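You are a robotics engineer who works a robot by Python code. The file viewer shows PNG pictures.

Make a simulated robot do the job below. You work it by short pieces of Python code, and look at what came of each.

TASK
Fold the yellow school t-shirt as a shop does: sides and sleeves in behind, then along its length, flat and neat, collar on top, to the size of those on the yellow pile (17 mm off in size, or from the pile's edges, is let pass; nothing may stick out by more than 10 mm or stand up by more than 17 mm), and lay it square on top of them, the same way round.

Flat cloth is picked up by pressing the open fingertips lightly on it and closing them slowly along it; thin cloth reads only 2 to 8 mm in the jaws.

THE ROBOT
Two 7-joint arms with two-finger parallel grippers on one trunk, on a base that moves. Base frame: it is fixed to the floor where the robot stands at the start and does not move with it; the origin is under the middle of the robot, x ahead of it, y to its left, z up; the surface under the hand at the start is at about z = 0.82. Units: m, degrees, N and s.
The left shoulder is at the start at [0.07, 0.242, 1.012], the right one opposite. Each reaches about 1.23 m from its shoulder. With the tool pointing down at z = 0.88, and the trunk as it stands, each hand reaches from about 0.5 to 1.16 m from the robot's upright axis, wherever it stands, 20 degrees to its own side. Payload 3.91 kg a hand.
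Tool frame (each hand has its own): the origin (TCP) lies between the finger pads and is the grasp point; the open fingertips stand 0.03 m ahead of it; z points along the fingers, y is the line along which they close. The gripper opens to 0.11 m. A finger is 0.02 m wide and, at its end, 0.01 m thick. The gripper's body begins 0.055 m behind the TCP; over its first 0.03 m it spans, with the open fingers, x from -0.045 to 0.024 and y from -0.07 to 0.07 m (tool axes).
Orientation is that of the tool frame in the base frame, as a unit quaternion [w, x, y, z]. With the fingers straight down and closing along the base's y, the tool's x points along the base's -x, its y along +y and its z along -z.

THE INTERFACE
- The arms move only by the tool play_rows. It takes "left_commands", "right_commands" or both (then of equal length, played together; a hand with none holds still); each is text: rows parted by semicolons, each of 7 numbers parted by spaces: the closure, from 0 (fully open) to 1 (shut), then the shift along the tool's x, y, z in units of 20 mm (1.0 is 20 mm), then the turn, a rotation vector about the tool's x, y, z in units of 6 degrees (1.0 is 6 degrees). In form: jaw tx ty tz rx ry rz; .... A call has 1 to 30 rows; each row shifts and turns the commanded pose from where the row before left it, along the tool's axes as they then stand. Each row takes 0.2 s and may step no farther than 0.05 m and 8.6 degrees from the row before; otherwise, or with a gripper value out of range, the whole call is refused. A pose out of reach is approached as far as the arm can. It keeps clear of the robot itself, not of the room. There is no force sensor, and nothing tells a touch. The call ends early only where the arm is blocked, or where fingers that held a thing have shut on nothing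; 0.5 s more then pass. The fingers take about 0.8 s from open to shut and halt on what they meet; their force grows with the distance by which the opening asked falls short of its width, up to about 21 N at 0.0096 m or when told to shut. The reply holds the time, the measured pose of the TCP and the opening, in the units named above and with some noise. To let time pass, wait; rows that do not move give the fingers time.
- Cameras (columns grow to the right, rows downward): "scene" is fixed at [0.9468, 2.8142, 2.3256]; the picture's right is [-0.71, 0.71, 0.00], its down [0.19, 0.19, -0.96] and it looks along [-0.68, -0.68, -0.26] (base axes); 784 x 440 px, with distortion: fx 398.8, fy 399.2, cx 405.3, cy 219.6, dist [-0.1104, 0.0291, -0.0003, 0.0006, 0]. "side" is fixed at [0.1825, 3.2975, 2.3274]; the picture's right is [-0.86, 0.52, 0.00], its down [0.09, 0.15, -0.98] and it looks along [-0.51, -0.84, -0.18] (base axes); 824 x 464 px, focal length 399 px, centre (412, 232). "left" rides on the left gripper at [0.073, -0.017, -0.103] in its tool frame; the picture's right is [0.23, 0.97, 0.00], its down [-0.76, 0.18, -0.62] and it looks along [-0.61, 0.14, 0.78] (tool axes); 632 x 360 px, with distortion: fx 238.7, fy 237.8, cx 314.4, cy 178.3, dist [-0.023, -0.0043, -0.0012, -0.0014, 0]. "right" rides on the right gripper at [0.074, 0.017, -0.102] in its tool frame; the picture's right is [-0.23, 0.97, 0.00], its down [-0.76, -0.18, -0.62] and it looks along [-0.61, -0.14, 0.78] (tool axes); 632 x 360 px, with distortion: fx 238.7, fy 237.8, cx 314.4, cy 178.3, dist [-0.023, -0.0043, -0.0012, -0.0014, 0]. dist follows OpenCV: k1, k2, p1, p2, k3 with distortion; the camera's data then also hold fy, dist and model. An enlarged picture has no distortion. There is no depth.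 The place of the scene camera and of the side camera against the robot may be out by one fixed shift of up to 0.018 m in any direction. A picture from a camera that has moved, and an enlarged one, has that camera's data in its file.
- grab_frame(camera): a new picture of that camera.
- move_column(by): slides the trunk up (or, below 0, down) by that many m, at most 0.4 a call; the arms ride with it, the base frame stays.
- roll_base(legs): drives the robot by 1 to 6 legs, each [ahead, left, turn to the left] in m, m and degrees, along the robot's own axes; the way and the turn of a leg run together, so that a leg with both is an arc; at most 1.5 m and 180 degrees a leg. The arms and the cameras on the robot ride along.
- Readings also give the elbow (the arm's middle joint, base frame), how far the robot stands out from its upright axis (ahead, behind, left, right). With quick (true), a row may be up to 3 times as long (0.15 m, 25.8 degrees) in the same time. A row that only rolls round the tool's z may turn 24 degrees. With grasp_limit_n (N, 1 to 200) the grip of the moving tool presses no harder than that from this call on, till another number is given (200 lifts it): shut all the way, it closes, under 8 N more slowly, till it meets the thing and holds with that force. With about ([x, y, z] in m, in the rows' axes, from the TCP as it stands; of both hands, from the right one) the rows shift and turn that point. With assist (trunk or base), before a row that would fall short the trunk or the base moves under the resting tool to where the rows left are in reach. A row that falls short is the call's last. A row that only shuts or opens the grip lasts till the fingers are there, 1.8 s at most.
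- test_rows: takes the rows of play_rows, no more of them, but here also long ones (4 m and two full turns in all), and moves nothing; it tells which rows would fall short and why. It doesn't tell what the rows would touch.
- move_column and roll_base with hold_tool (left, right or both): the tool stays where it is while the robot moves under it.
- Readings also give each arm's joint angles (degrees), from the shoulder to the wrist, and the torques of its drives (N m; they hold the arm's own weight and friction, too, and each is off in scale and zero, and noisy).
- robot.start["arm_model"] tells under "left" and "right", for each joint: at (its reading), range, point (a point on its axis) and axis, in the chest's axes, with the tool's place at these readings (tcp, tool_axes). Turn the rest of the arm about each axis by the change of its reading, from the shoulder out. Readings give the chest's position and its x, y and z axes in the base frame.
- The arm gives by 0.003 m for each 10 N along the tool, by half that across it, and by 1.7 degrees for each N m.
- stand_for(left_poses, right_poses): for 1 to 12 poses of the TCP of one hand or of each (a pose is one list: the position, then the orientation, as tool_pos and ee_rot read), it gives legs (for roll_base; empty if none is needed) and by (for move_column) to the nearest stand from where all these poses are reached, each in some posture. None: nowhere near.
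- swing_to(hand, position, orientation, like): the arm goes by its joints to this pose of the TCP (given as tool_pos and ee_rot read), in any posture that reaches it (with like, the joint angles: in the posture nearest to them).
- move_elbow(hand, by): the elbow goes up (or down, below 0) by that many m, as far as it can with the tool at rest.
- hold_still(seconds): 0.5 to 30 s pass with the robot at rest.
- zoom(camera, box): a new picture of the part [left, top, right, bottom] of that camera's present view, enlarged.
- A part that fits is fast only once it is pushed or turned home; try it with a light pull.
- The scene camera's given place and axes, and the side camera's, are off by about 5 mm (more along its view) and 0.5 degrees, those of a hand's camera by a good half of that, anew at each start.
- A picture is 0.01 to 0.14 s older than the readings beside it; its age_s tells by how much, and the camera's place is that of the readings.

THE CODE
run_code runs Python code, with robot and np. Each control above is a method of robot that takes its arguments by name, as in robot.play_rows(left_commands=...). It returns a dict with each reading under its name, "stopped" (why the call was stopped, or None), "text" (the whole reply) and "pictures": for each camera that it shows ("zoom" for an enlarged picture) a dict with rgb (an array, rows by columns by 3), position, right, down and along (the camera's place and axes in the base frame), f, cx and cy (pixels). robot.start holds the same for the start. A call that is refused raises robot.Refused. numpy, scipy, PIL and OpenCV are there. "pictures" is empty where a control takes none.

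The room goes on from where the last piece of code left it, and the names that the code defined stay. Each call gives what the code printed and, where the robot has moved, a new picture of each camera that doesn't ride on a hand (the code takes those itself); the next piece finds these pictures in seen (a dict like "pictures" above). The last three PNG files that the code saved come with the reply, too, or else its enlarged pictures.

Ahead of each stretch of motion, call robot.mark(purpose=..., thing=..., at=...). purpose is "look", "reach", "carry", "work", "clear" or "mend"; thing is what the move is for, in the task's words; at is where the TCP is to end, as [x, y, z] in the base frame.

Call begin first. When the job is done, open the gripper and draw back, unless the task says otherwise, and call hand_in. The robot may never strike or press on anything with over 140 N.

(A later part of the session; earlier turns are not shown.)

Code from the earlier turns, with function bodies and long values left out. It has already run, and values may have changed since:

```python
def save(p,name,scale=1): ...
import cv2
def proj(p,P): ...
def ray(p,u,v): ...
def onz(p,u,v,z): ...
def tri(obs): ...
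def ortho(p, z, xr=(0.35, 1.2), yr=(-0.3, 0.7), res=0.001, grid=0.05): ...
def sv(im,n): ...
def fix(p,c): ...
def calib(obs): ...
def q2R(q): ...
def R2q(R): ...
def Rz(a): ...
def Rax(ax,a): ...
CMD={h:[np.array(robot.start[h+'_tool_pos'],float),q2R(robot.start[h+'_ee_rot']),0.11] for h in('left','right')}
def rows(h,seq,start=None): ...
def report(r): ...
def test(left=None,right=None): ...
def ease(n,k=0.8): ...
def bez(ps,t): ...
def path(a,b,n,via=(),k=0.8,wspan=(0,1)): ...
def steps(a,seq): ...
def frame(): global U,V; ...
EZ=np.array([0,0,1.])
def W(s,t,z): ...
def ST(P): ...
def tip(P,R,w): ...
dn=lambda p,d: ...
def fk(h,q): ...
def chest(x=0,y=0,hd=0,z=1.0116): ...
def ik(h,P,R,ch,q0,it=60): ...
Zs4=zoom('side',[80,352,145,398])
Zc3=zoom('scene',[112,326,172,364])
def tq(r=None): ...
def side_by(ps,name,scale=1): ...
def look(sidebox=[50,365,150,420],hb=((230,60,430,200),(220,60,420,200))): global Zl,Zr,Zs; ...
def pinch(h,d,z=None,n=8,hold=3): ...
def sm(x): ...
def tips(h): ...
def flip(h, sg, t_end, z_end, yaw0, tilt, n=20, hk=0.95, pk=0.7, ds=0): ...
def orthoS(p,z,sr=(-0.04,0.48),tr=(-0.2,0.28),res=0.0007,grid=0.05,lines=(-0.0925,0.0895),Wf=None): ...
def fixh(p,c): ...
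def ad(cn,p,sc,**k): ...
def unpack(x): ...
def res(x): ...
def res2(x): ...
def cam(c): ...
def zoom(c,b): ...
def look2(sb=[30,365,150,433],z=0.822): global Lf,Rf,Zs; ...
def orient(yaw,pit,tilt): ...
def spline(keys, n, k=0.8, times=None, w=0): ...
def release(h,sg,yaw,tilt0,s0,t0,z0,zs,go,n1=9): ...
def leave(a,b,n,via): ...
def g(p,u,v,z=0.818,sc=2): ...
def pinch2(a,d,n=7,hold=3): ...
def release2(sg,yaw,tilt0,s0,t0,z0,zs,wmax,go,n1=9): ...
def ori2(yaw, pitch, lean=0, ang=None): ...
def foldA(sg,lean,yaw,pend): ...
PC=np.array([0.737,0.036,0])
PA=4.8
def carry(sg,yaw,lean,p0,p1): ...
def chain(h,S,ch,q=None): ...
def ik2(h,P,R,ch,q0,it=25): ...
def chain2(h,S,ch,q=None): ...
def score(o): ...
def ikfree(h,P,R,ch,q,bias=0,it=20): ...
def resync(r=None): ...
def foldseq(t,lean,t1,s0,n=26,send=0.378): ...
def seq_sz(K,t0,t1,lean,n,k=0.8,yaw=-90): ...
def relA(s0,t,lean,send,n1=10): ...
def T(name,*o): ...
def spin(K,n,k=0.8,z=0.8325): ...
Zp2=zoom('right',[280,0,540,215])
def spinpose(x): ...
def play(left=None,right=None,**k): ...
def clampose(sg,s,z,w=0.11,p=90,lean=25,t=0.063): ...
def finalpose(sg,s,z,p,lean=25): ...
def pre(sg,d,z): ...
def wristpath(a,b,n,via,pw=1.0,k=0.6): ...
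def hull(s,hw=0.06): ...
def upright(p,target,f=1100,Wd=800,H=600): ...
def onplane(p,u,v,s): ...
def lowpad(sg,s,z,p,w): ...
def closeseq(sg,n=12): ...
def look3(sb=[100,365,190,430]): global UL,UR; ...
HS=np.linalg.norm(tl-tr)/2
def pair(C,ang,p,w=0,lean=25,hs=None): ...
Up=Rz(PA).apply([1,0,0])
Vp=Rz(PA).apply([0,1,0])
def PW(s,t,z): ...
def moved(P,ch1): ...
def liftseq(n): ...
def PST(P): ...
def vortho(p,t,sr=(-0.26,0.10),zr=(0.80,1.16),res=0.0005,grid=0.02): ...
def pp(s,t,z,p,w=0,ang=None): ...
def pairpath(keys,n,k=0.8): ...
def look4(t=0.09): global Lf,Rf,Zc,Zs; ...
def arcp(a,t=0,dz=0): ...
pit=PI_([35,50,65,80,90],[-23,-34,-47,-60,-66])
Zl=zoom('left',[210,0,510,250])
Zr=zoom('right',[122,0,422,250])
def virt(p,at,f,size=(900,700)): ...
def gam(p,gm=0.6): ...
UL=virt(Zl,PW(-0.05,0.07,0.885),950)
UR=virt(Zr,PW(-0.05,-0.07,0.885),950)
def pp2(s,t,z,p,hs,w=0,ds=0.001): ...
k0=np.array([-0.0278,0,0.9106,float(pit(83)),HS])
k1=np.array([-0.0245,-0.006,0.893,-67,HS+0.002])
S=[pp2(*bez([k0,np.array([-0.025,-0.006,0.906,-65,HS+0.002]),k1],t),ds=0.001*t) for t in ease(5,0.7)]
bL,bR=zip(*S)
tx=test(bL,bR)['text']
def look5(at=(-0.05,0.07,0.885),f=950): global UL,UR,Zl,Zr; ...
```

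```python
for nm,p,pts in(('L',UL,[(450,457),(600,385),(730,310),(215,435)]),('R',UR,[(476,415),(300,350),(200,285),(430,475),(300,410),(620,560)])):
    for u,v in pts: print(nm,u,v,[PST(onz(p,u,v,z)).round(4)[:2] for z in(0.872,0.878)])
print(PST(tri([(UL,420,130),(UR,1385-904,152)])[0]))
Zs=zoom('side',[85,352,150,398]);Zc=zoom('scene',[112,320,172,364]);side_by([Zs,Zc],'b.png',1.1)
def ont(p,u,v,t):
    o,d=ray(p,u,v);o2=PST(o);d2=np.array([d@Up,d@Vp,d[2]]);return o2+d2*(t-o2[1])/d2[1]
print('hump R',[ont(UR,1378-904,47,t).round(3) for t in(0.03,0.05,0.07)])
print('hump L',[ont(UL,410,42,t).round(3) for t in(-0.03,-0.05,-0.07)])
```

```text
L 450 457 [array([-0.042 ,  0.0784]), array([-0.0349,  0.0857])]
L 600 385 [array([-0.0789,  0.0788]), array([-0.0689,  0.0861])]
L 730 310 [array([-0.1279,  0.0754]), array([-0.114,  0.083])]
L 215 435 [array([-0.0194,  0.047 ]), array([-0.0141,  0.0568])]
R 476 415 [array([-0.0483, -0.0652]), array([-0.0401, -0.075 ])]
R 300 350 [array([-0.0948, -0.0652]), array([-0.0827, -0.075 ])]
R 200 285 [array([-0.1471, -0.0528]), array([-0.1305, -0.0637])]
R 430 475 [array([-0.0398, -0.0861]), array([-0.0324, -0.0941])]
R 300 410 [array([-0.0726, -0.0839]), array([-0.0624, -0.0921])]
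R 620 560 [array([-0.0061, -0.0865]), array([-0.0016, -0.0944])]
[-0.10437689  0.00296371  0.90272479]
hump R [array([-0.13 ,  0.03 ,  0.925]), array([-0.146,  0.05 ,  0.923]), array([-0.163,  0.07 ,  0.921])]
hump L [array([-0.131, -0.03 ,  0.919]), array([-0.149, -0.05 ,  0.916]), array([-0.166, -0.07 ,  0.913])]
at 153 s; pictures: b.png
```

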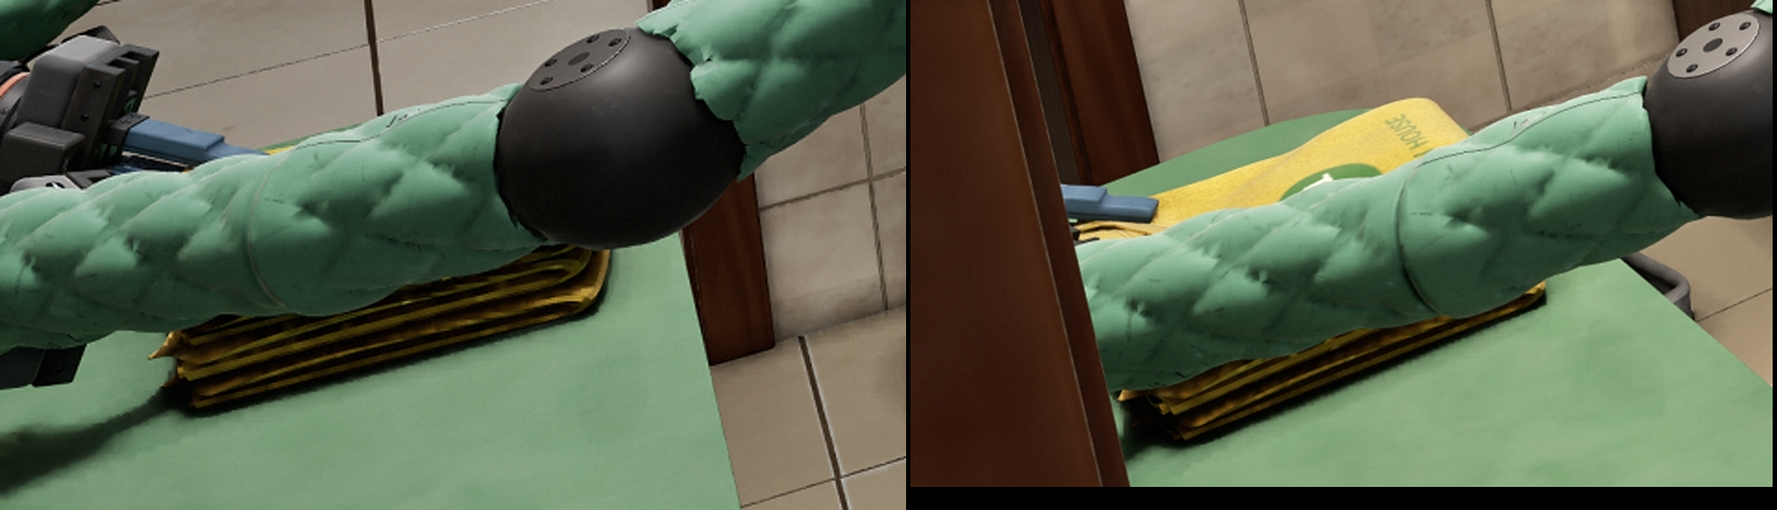

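```python
def relpose(h,w,d,up,base):
    P,R,_=base[h];n=R.apply([0,1,0]);n=n if n[2]>0 else -n
    z=R.apply([0,0,1]);hz=-np.array([z[0],z[1],0]);hz/=np.linalg.norm(hz)
    return (P+n*(w-0.008)/2+d*hz+up*EZ,R,w)
base={h:list(CMD[h]) for h in CMD}
prog=[(0.012,0,0),(0.018,0,0),(0.026,0,0),(0.032,0.001,0),(0.036,0.004,0),(0.038,0.009,0),(0.04,0.016,0.0005),(0.04,0.024,0.001),(0.04,0.033,0.002),(0.04,0.042,0.004),(0.04,0.051,0.006),(0.04,0.059,0.008),(0.04,0.065,0.010),(0.04,0.068,0.011)]
bL=[relpose('left',*x,base) for x in prog];bR=[relpose('right',*x,base) for x in prog]
tx=test(bL,bR)['text'];print(tx)
if tx.startswith('every'):
    robot.mark(purpose='clear',thing='yellow school t-shirt',at=[float(x) for x in (bL[-1][0]+bR[-1][0])/2])
    r=play(bL,bR);look5((-0.04,0.04,0.885),1100)
```

```text
every row is in reach
left [0.7829 0.1339 0.9288] err mm [-2.1  1.1 -0.6] deg [-0.   0.4  0.2] w 0.0409 elb [0.478, 0.44, 1.11]
right [ 0.7989 -0.063   0.929 ] err mm [-0.6  0.6 -0.4] deg [-0.   0.1 -0.1] w 0.0398 elb [0.531, -0.354, 1.169]
t 156.9 stopped None
at 157 s; pictures: scene, side, a.png
```

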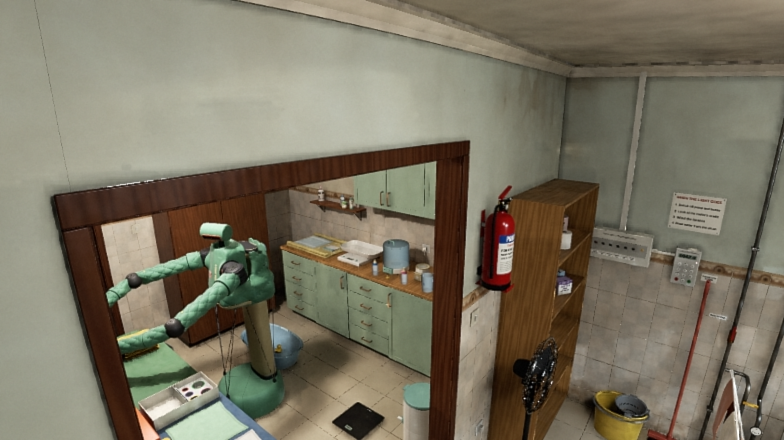

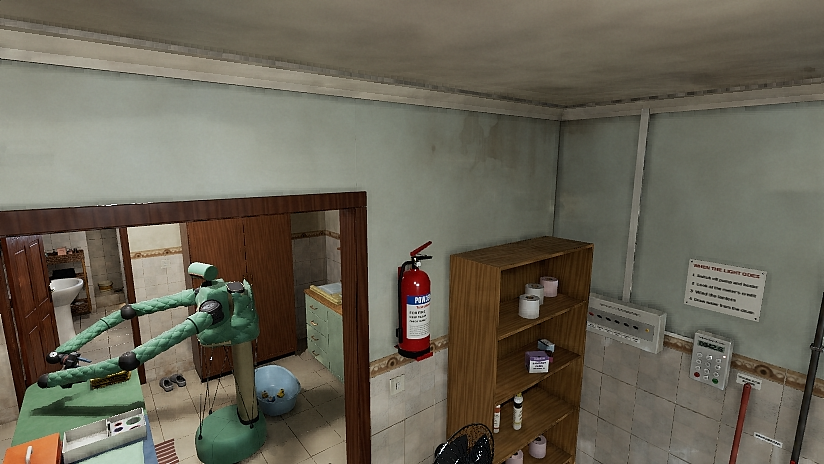

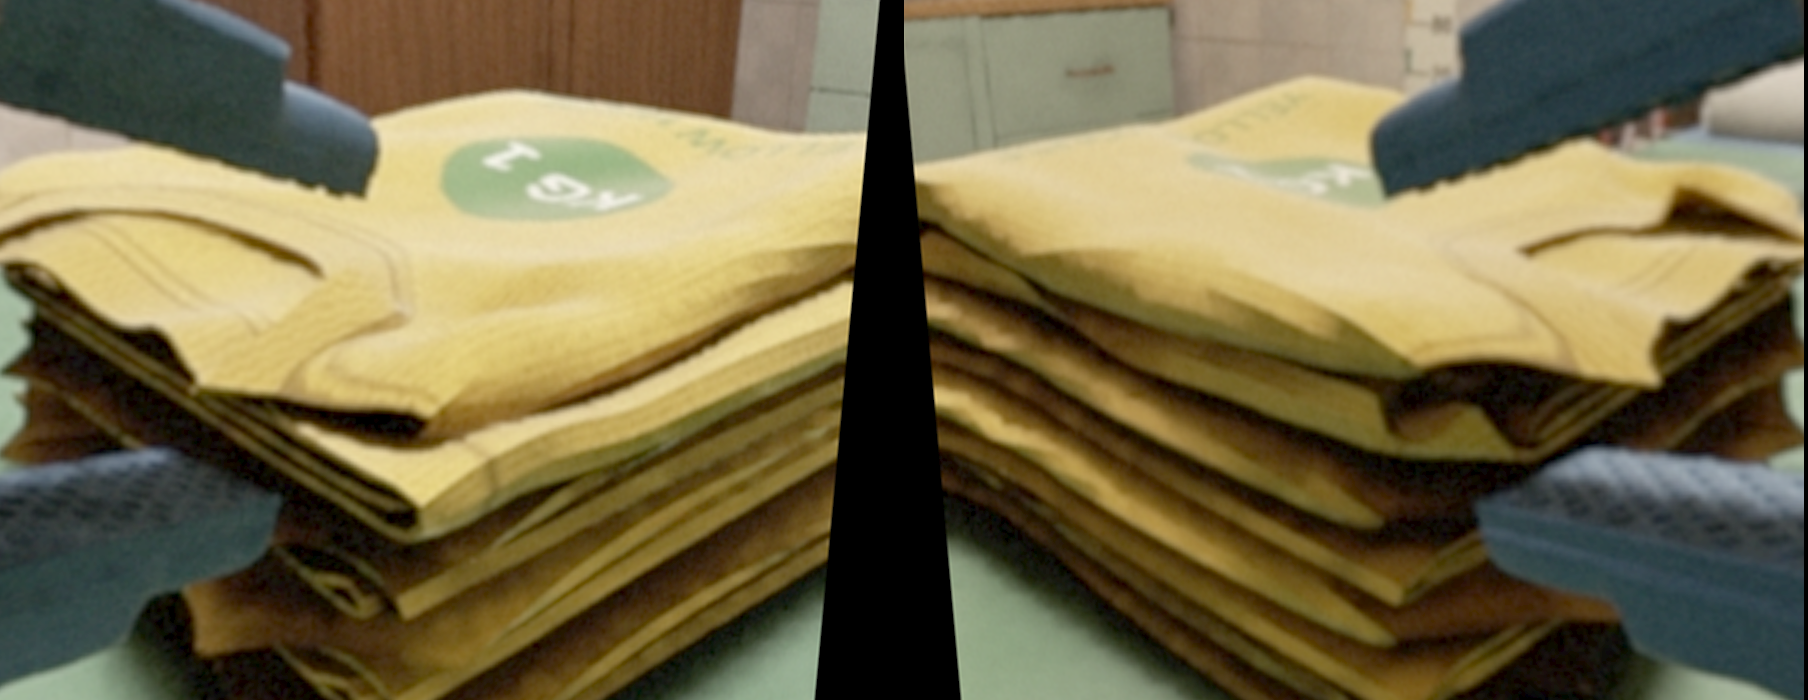

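```python
def hp(sg,s,t,z,p,lean,w,yaw=None): return tip(PW(s,t,z),ori2(-90*sg if yaw is None else yaw,p,sg*lean,PA),w)
SS={}
for h,sg in(('left',1),('right',-1)):
    e=hp(sg,-0.09,sg*0.085,1.03,-8,12,0.04)
    SS[h]=path(CMD[h],e,11,via=[CMD[h][0]+0.02*Up+0.09*EZ],k=0.7)
print(steps(CMD['left'],SS['left']));tx=test(SS['left'],SS['right'])['text'];print(tx)
def portho(p,z,sr=(-0.24,0.06),tr=(-0.13,0.13),res=0.0004,grid=0.02):
    ss=np.arange(sr[1],sr[0],-res);ts=np.arange(tr[1],tr[0],-res)
    S_,T_=np.meshgrid(ss,ts,indexing='ij')
    P=np.array([PC[0],PC[1],z])+S_[...,None]*Up+T_[...,None]*Vp
    uv=proj(p,P).astype(np.float32)
    im=cv2.remap(np.ascontiguousarray(p['rgb']).astype(np.uint8),uv[...,0],uv[...,1],cv2.INTER_CUBIC)
    if grid:
        ov=im.copy()
        for s in np.arange(np.ceil(sr[0]/grid)*grid,sr[1],grid):
            r=int(round((sr[1]-s)/res));cv2.line(ov,(0,r),(im.shape[1],r),(255,255,255),1)
        for t in np.arange(np.ceil(tr[0]/grid)*grid,tr[1],grid):
            c=int(round((tr[1]-t)/res));cv2.line(ov,(c,0),(c,im.shape[0]),(255,255,255),1)
        im=cv2.addWeighted(ov,0.2,im,0.8,0)
        for s in np.arange(np.ceil(sr[0]/grid)*grid,sr[1],grid):
            r=int(round((sr[1]-s)/res));cv2.putText(im,'%d'%round(s*1000),(2,r-2),0,0.4,(255,0,0),1)
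        for t in np.arange(np.ceil(tr[0]/grid)*grid,tr[1],grid):
            c=int(round((tr[1]-t)/res));cv2.putText(im,'%d'%round(t*1000),(c+2,12),0,0.4,(255,0,0),1)
    return im
if tx.startswith('every'):
    robot.mark(purpose='clear',thing='yellow school t-shirt',at=[float(x) for x in (SS['left'][-1][0]+SS['right'][-1][0])/2])
    r=play(SS['left'],SS['right'])
    Zs=zoom('side',[80,352,145,398]);Zc=zoom('scene',[112,322,172,364]);Lf=cam('left');Rf=cam('right')
    side_by([vortho(Zs,0.09,zr=(0.80,1.02),res=0.0004),vortho(Zc,0.09,zr=(0.80,1.02),res=0.0004)],'a.png',1.0);side_by([Lf,Rf],'b.png',1.4);save(Zs,'c.png',1.5)
```

```text
(np.float64(0.0281), np.float64(7.65))
every row is in reach
left [0.6413 0.1202 1.0594] err mm [-2.5  0.5  0.3] deg [-0.1 -0.2  0.2] w 0.0409 elb [0.401, 0.598, 1.261]
right [ 0.6578 -0.0625  1.0578] err mm [-1.2 -0.4 -1.3] deg [ 0.1 -0.2 -0.1] w 0.0398 elb [0.446, -0.528, 1.374]
t 159.6 stopped None
at 160 s; pictures: scene, side, a.png, b.png, c.png
```

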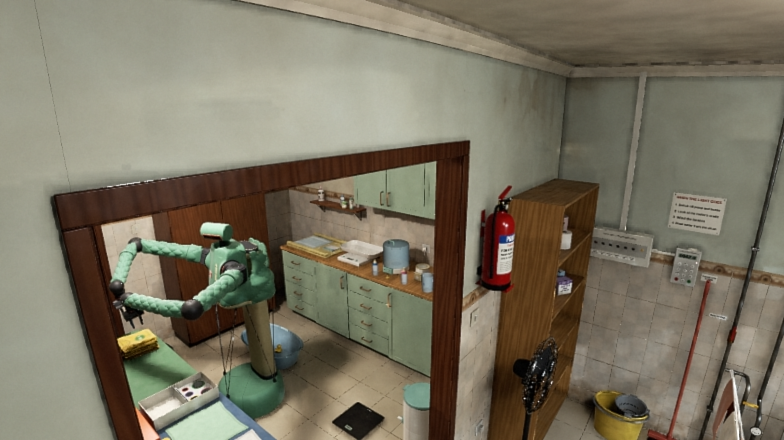

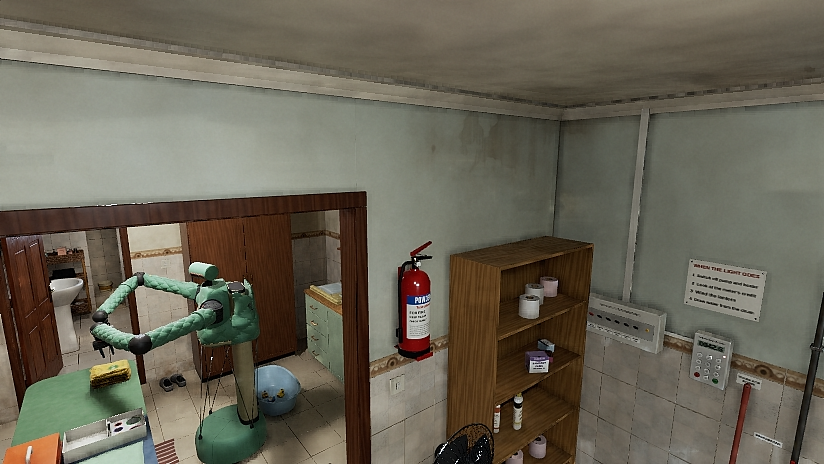

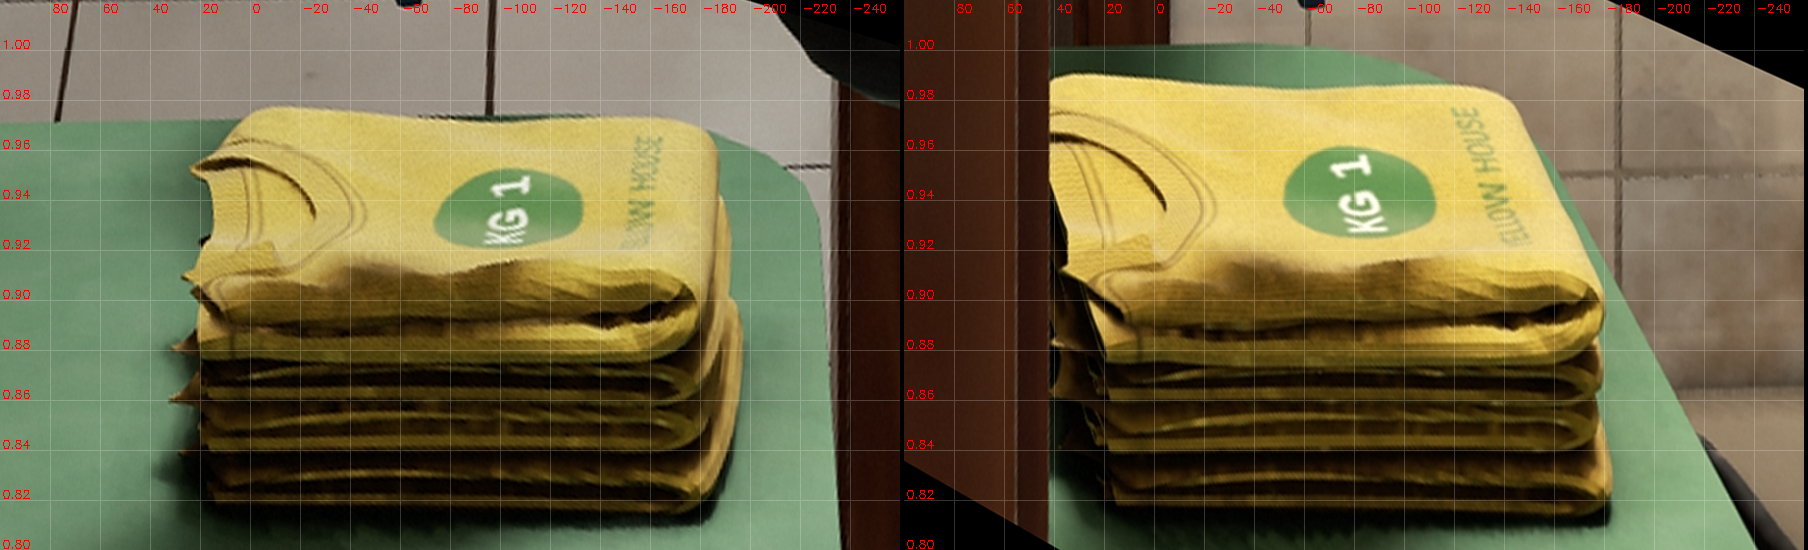

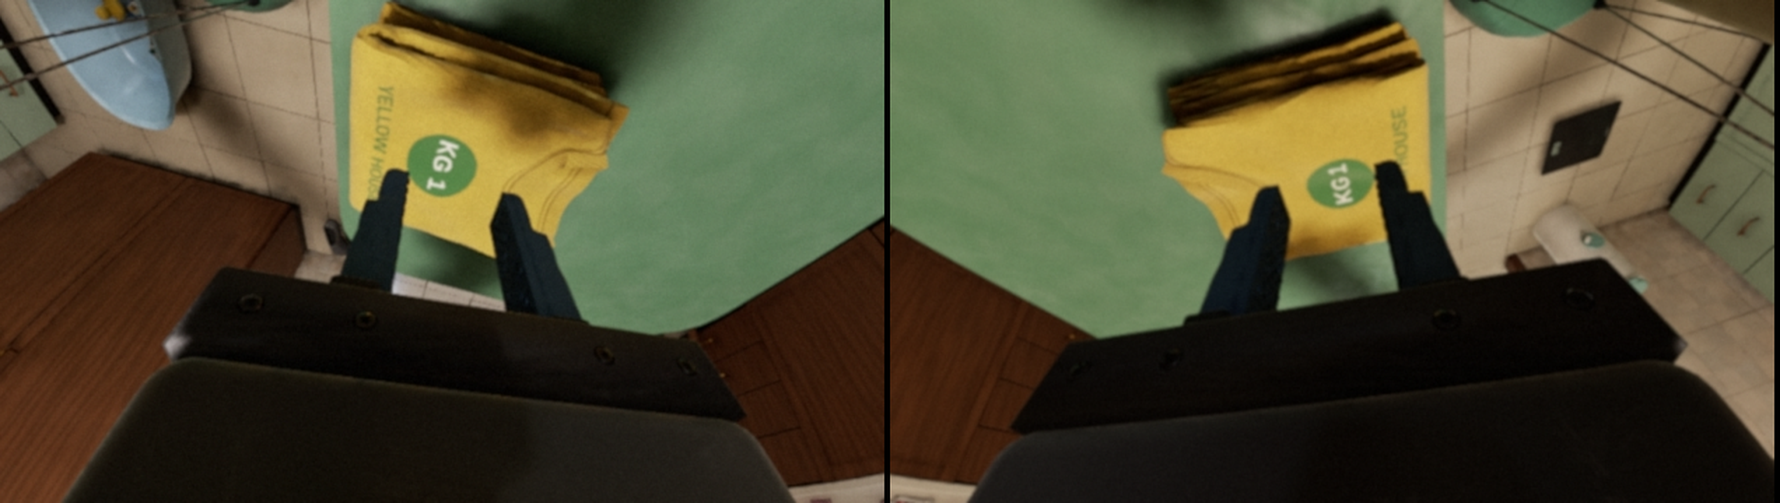

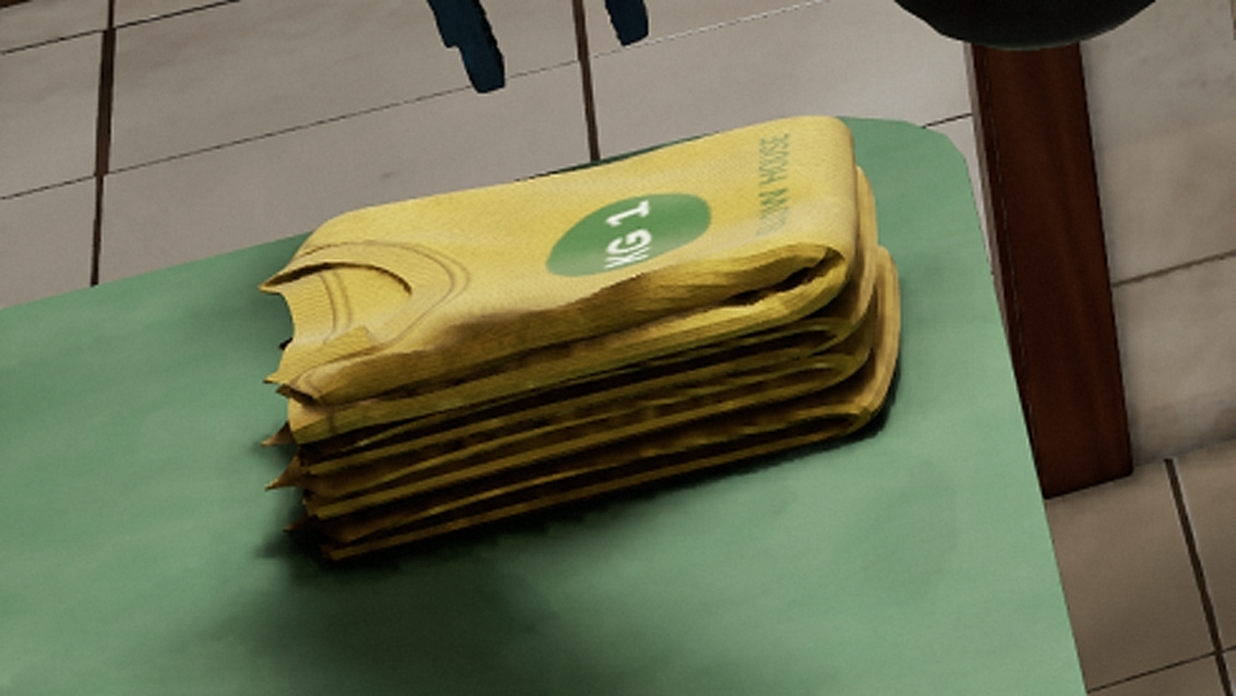

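```python
Zl=zoom('left',[215,0,485,200]);Zr=zoom('right',[155,0,425,200])
print(PST(Zl['position']).round(3),PST(Zr['position']).round(3))
side_by([portho(Zl,0.897),portho(Zr,0.897),portho(Zp2,0.872)],'a.png',0.95)
side_by([gam(Zl,0.8),gam(Zr,0.8)],'b.png',1.3);print(Zl['rgb'].shape)
```

```text
[-0.099  0.184  1.145] [-0.092 -0.182  1.141]
(357, 632, 3)
at 160 s; pictures: a.png, b.png
```

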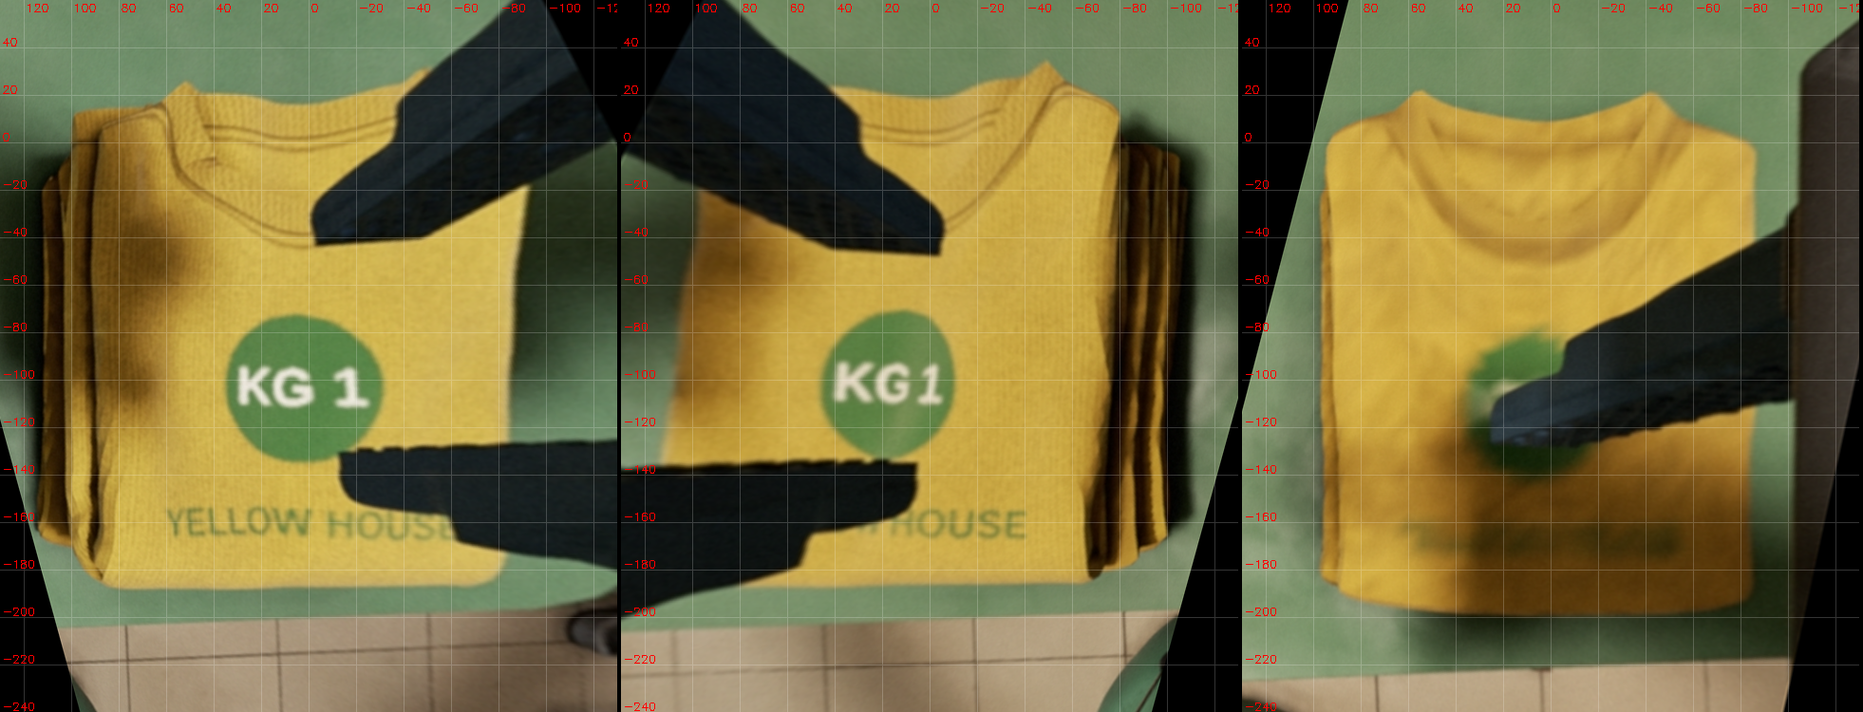

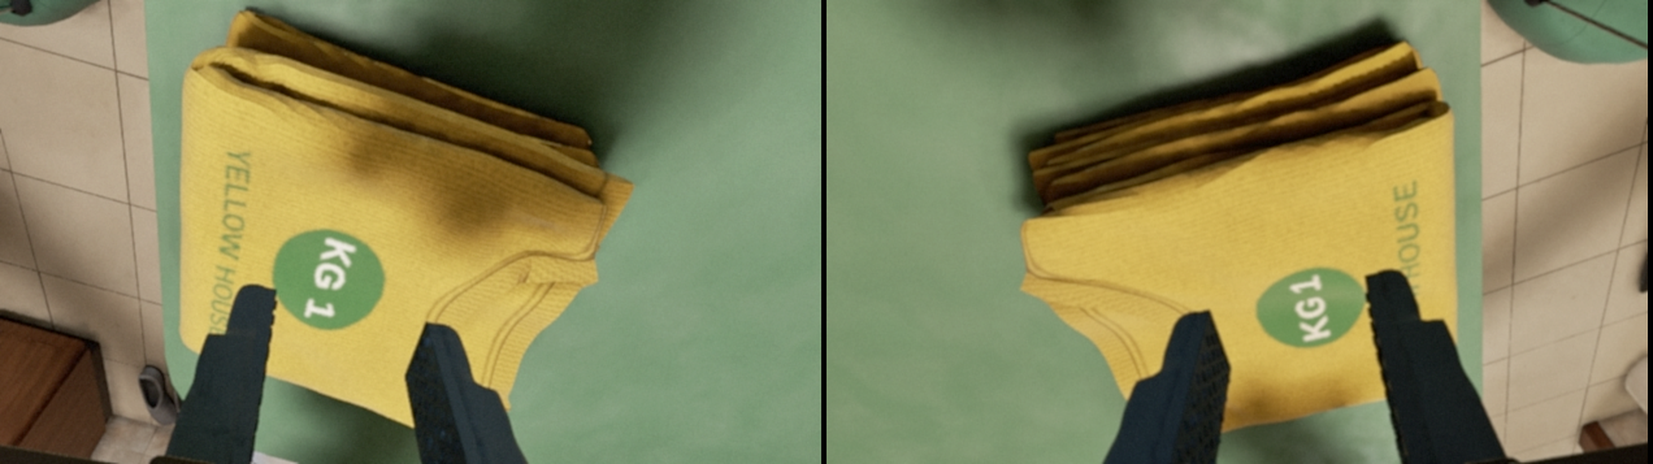

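```python
El=zoom('left',[235,0,465,130]);Er=zoom('right',[185,0,405,125])
def draw(p,polys,sc=2,gm=0.65):
    im=cv2.resize(gam(p,gm)['rgb'],None,fx=sc,fy=sc,interpolation=cv2.INTER_CUBIC)
    for pts,col in polys:
        uv=(proj(p,np.array([PW(*x) for x in pts]))+0.5)*sc-0.5
        cv2.polylines(im,[np.round(uv).astype(np.int32)],False,col,1,cv2.LINE_AA)
    return im
pc=[PST([*x,0.868]) for x in[(0.730,0.127),(0.744,-0.056),(0.552,-0.071),(0.538,0.108),(0.730,0.127)]];print(np.round(pc,3))
pb=[(x[0],x[1],0.820) for x in pc]
from PIL import Image
Image.fromarray(np.vstack([draw(El,[(pc,(255,0,0)),(pb,(0,0,255))],2.2)[:,:1380],draw(Er,[(pc,(255,0,0)),(pb,(0,0,255))],2.2)[:,:1380]])).save('a.png')
```

```text
[[ 0.001  0.091  0.868]
 [-0.001 -0.092  0.868]
 [-0.193 -0.091  0.868]
 [-0.192  0.088  0.868]
 [ 0.001  0.091  0.868]]
at 160 s; pictures: a.png
```

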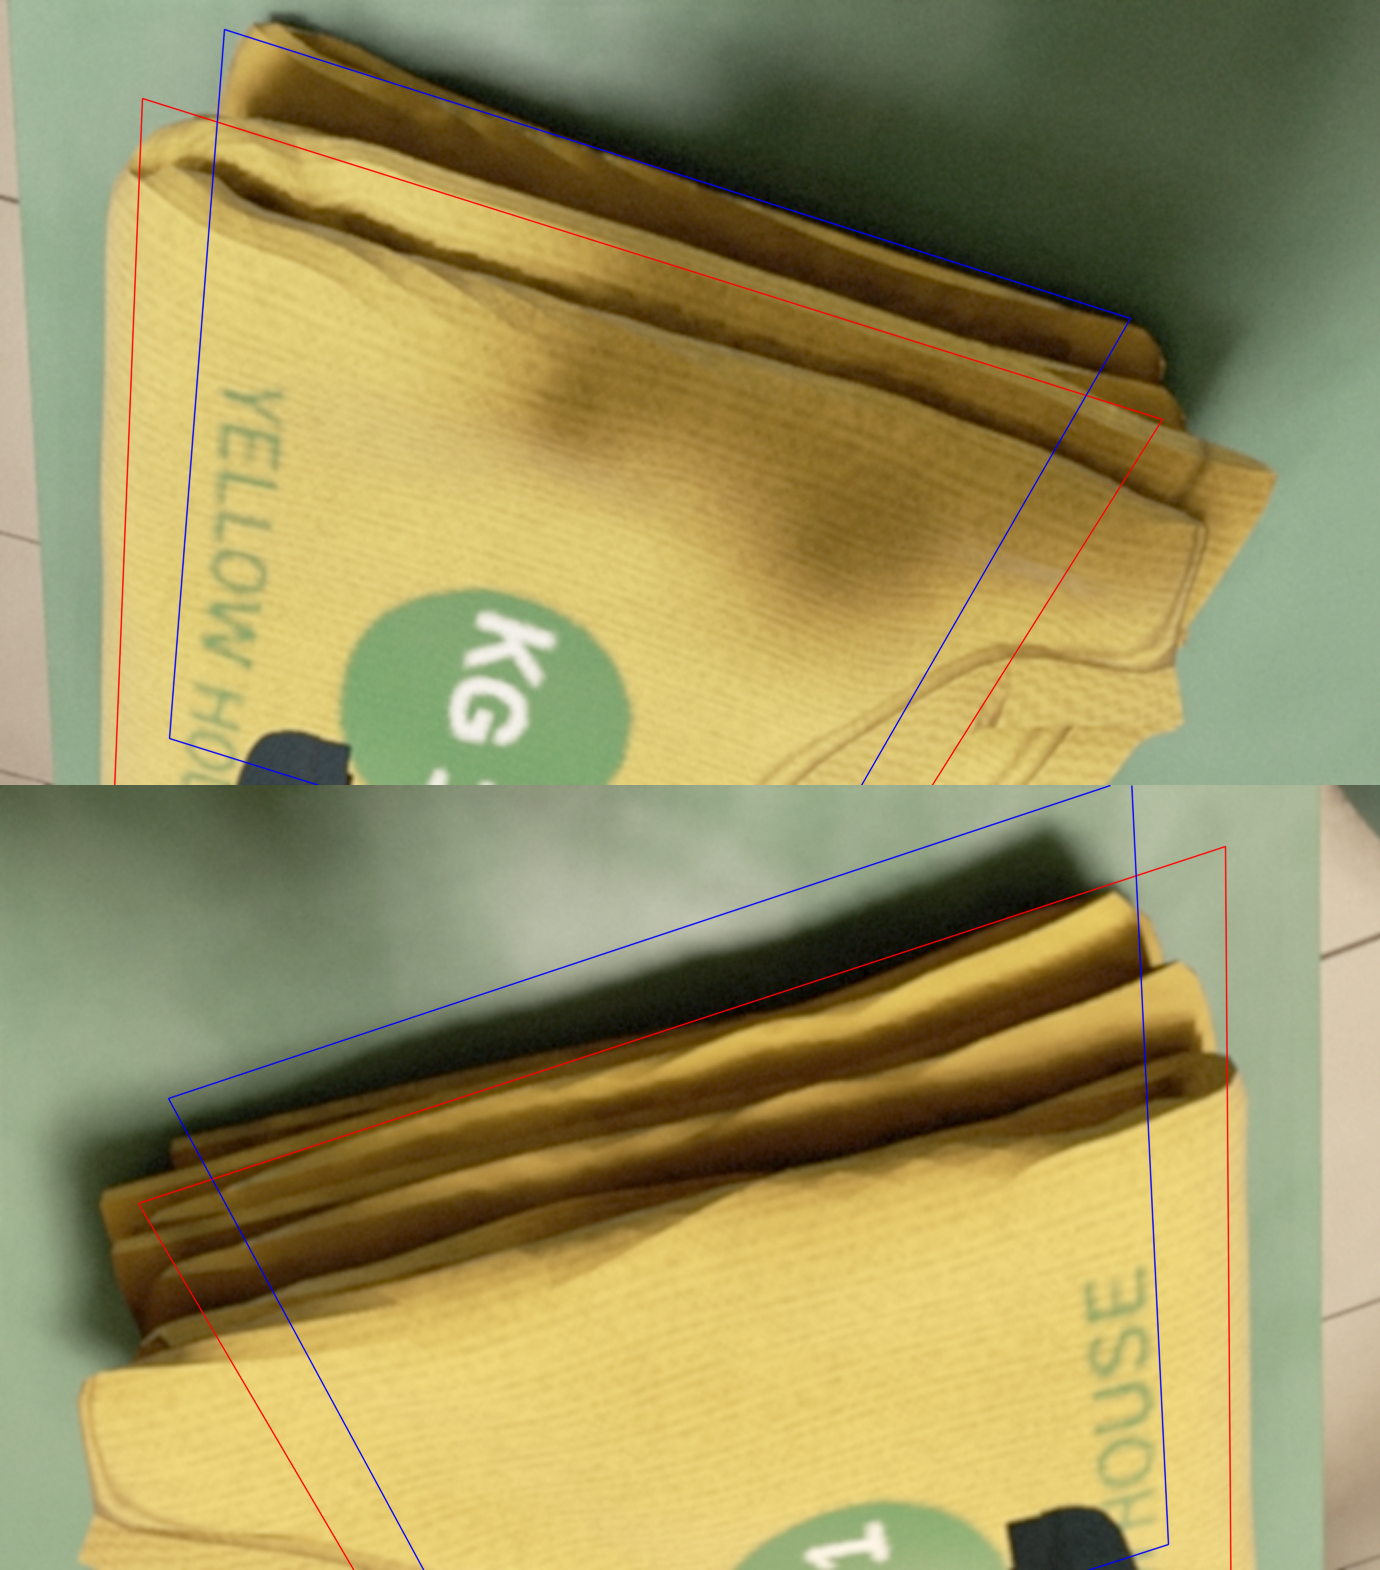

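```python
def pics():
    o=[]
    for k,v in list(globals().items()):
        if isinstance(v,dict) and 'rgb' in v and 'position' in v:
            uv=proj(v,PW(-0.09,0,0.86));H,Wd=v['rgb'].shape[:2]
            if 0<uv[0]<Wd and 0<uv[1]<H:o.append((k,np.round(v['position'],2).tolist(),round(v['f']/np.linalg.norm(v['position']-PW(-0.09,0,0.86)))))
    return o
for x in pics():print(x)
def gp(p,u,v,z,sc=2.2): return PST(onz(p,(u+.5)/sc-.5,(v+.5)/sc-.5,z)).round(4)
for nm,u,v,z in[('top fold',1180,965,0.872),('top mid',800,1087,0.876),('top sh',160,1275,0.872),('top hem',112,1243,0.864),('mid fold',1115,890,0.853),('mid hem',103,1195,0.844),('bot hem',175,1140,0.822),('pk fold',1215,1055,0.888),('pk mid',850,1152,0.885),('pk hem',200,1317,0.884),('pk sh',90,1378,0.90),('pk foldext',1247,1100,0.897)]:
    print('R',nm,gp(Er,u,v-785,z))
for nm,u,v,z in[('bot fold',262,22,0.826),('bot sh',1135,322,0.826),('? sh',1165,388,0.848),('pk hem',1275,468,0.882),('pk mid',700,255,0.882),('pk fold',230,117,0.882),('pk sh',1205,525,0.897),('pk topmid',700,345,0.90),('pk foldext',108,200,0.90)]:
    print('L',nm,gp(El,u,v,z))
```

```text
('Zside0', [0.18, 3.3, 2.33], 413)
('Zs1', [0.18, 3.3, 2.33], 603)
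('Zs2', [0.18, 3.3, 2.33], 1114)
('Zc1', [0.95, 2.81, 2.33], 543)
('Zc2', [0.95, 2.81, 2.33], 1277)
('S2', [0.17, 3.3, 2.33], 1112)
('C2', [0.94, 2.83, 2.33], 1271)
('p', [0.8, -0.14, 0.94], 3958)
('R1', [0.48, 0.18, 1.14], 666)
('Zr3', [0.48, 0.18, 1.14], 1132)
('Zs4', [0.17, 3.3, 2.33], 1112)
('Zc3', [0.94, 2.83, 2.33], 1271)
('R2', [0.48, 0.18, 0.96], 982)
('Zl', [0.62, 0.21, 1.14], 1217)
('Zr', [0.66, -0.15, 1.14], 1240)
('Zs', [0.19, 3.29, 2.33], 1115)
('Lf', [0.62, 0.21, 1.14], 704)
('Rf', [0.66, -0.15, 1.14], 713)
('Cf', [0.94, 2.83, 2.33], 804)
('Zs_old', [0.17, 3.3, 2.33], 752)
('Zc', [0.95, 2.82, 2.33], 1164)
('Zpile', [0.71, 0.34, 1.12], 950)
('Zp2', [0.57, 0.12, 1.14], 1241)
('UL', [0.82, 0.25, 0.97], 3671)
('UR', [0.86, -0.16, 0.97], 3620)
('El', [0.62, 0.21, 1.14], 1862)
('Er', [0.66, -0.15, 1.14], 1976)
R top fold [-0.1837 -0.0772  0.872 ]
R top mid [-0.1154 -0.0794  0.876 ]
R top sh [ 0.0013 -0.0817  0.872 ]
R top hem [ 0.0086 -0.0863  0.864 ]
R mid fold [-0.179 -0.085  0.853]
R mid hem [ 0.0124 -0.0876  0.844 ]
R bot hem [ 0.0016 -0.0857  0.822 ]
R pk fold [-0.1838 -0.0679  0.888 ]
R pk mid [-0.1205 -0.0703  0.885 ]
R pk hem [-0.0051 -0.0777  0.884 ]
R pk sh [ 0.011  -0.0805  0.9   ]
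R pk foldext [-0.1858 -0.0632  0.897 ]
L bot fold [-0.1832  0.0934  0.826 ]
L bot sh [1.00e-04 9.26e-02 8.26e-01]
L ? sh [0.0051 0.09   0.848 ]
L pk hem [0.0181 0.0943 0.882 ]
L pk mid [-0.0898  0.0974  0.882 ]
L pk fold [-0.1724  0.0946  0.882 ]
L pk sh [0.0069 0.0875 0.897 ]
L pk topmid [-0.0858  0.0906  0.9   ]
L pk foldext [-0.1867  0.0831  0.9   ]
at 160 s; pictures: none, as the robot has not moved
```

```python
def recal(old,new):
    q=dict(old)
    return q
for n in('Zs2','S2','Zs4','Zc2','C2','Zc3'): print(n,np.round(globals()[n]['position'],3),globals()[n]['rgb'].shape)
a=vortho(Zs4,0.09,sr=(-0.23,0.06),zr=(0.80,0.99),res=0.00033);b=vortho(Zs,0.09,sr=(-0.23,0.06),zr=(0.80,0.99),res=0.00033)
c=vortho(Zc3,0.09,sr=(-0.23,0.06),zr=(0.80,0.99),res=0.00033);d_=vortho(Zc,0.09,sr=(-0.23,0.06),zr=(0.80,0.99),res=0.00033)
im=np.vstack([np.hstack([a,c]),np.hstack([b,d_])]);Image.fromarray((255*(im/255.)**0.7).astype(np.uint8)).save('a.png')
```

```text
Zs2 [0.182 3.298 2.327] (464, 824, 3)
S2 [0.172 3.301 2.326] (464, 824, 3)
Zs4 [0.172 3.301 2.326] (464, 824, 3)
Zc2 [0.947 2.814 2.326] (443, 784, 3)
C2 [0.939 2.827 2.333] (443, 784, 3)
Zc3 [0.939 2.827 2.333] (443, 784, 3)
at 160 s; pictures: a.png
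```

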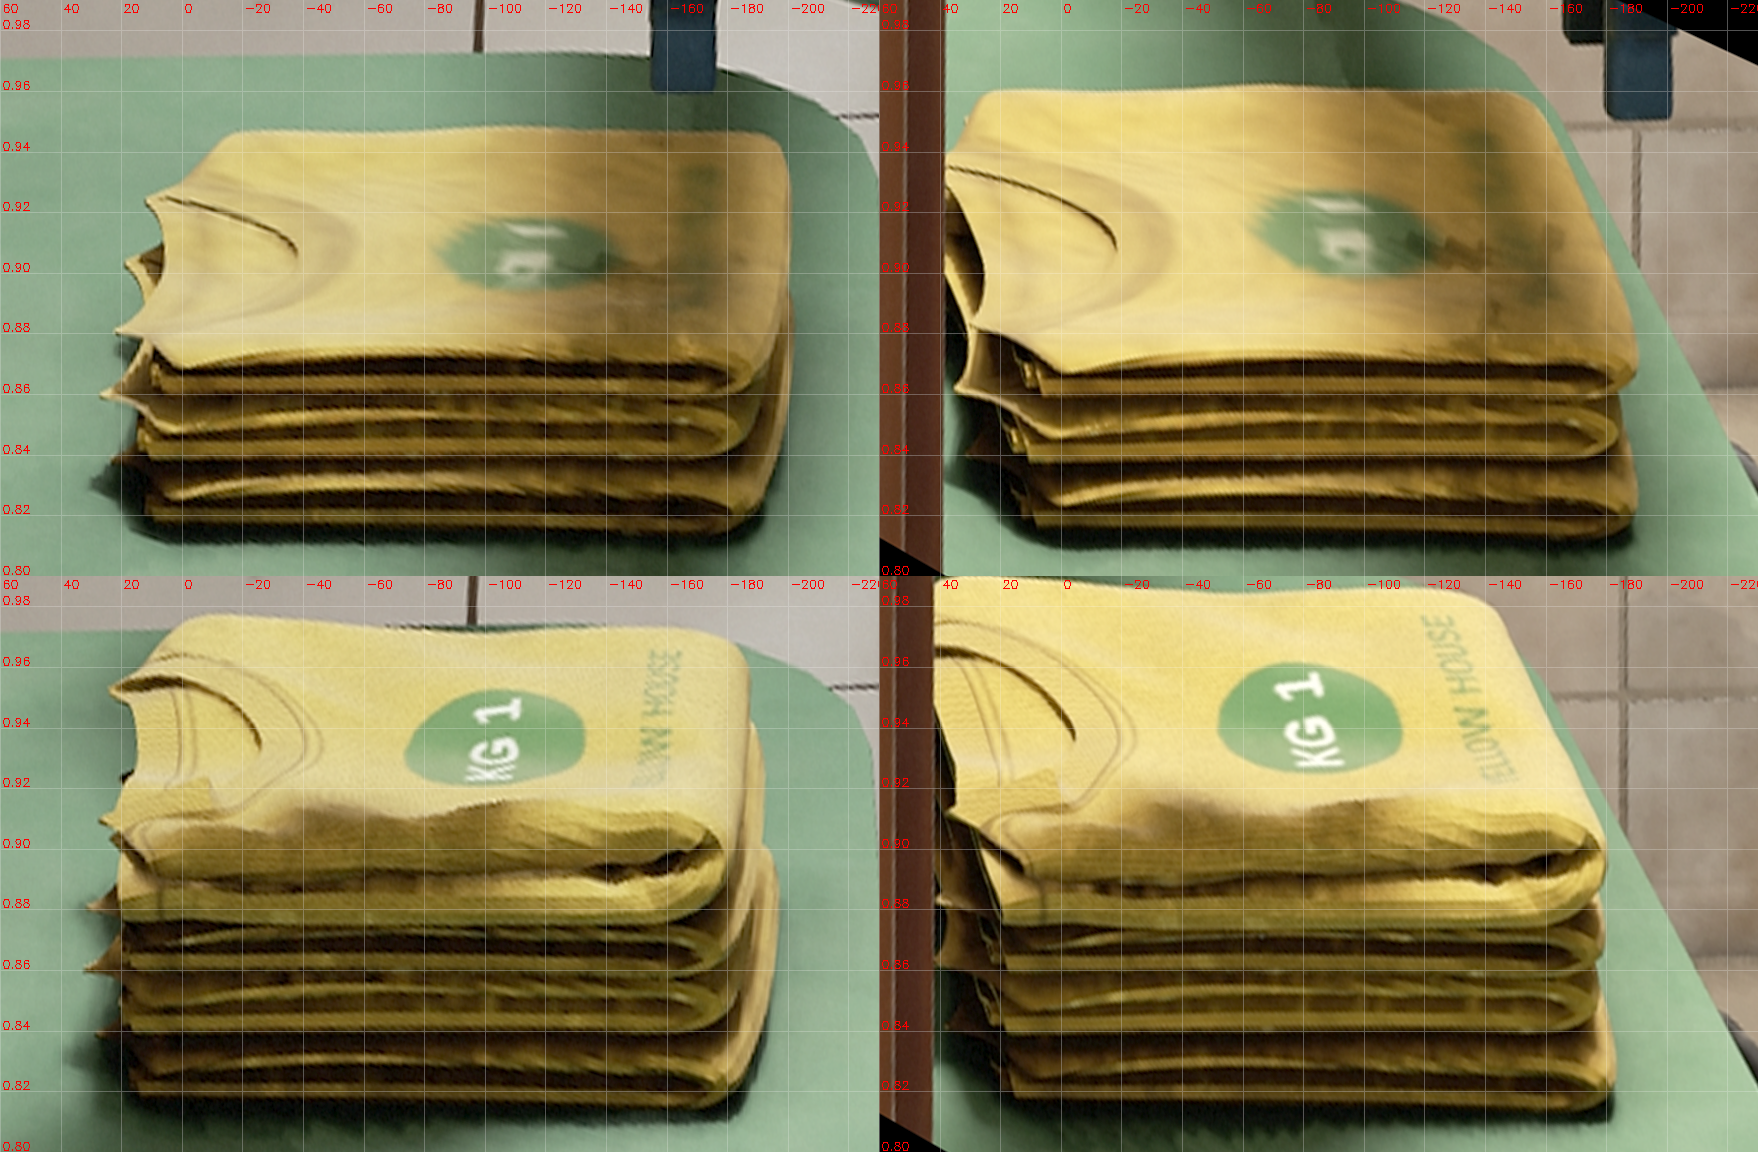

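```python
eL=hp(1,-0.088,0.117,0.880,0,0,0.085);eR=hp(-1,-0.118,-0.104,0.868,0,0,0.06)
SL=path(CMD['left'],eL,9,via=[eL[0]+0.10*EZ+0.004*Vp],k=0.7,wspan=(0,0.7));SR=path(CMD['right'],eR,9,via=[eR[0]+0.11*EZ-0.004*Vp],k=0.7,wspan=(0,0.7))
tx=test(SL,SR)['text'];print(tx,steps(CMD['right'],SR))
def look6(f=1000):
    global Zl,Zr,UL,UR,Zs
    Zl=zoom('left',[130,20,520,250]);Zr=zoom('right',[112,20,502,250])
    UL=virt(Zl,PW(-0.088,0.08,0.885),f,(1500,480));UR=virt(Zr,PW(-0.088,-0.07,0.885),f,(1500,480))
    Image.fromarray(np.vstack([gam(UL,0.7)['rgb'],gam(UR,0.7)['rgb']])).save('a.png')
    Zs=zoom('side',[80,352,145,398]);Zc_=zoom('scene',[112,322,172,364])
    side_by([vortho(Zs,0.09,sr=(-0.23,0.06),zr=(0.80,0.99),res=0.00033),vortho(Zc_,0.09,sr=(-0.23,0.06),zr=(0.80,0.99),res=0.00033)],'b.png',1.0)
if tx.startswith('every'):
    robot.mark(purpose='reach',thing='yellow school t-shirt on the yellow pile',at=[float(x) for x in eL[0]])
    r=play(SL,SR);look6()
```

```text
every row is in reach (np.float64(0.0266), np.float64(2.23))
left [0.637  0.1452 0.9101] err mm [-2.5 -0.   0.1] deg [-0.2 -0.   0.3] w 0.0846 elb [0.411, 0.586, 1.218]
right [ 0.6275 -0.0775  0.8976] err mm [-0.6  0.  -0.4] deg [0.4 0.1 0.1] w 0.06 elb [0.475, -0.495, 1.335]
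t 162.3 stopped None
at 162 s; pictures: scene, side, a.png, b.png
```

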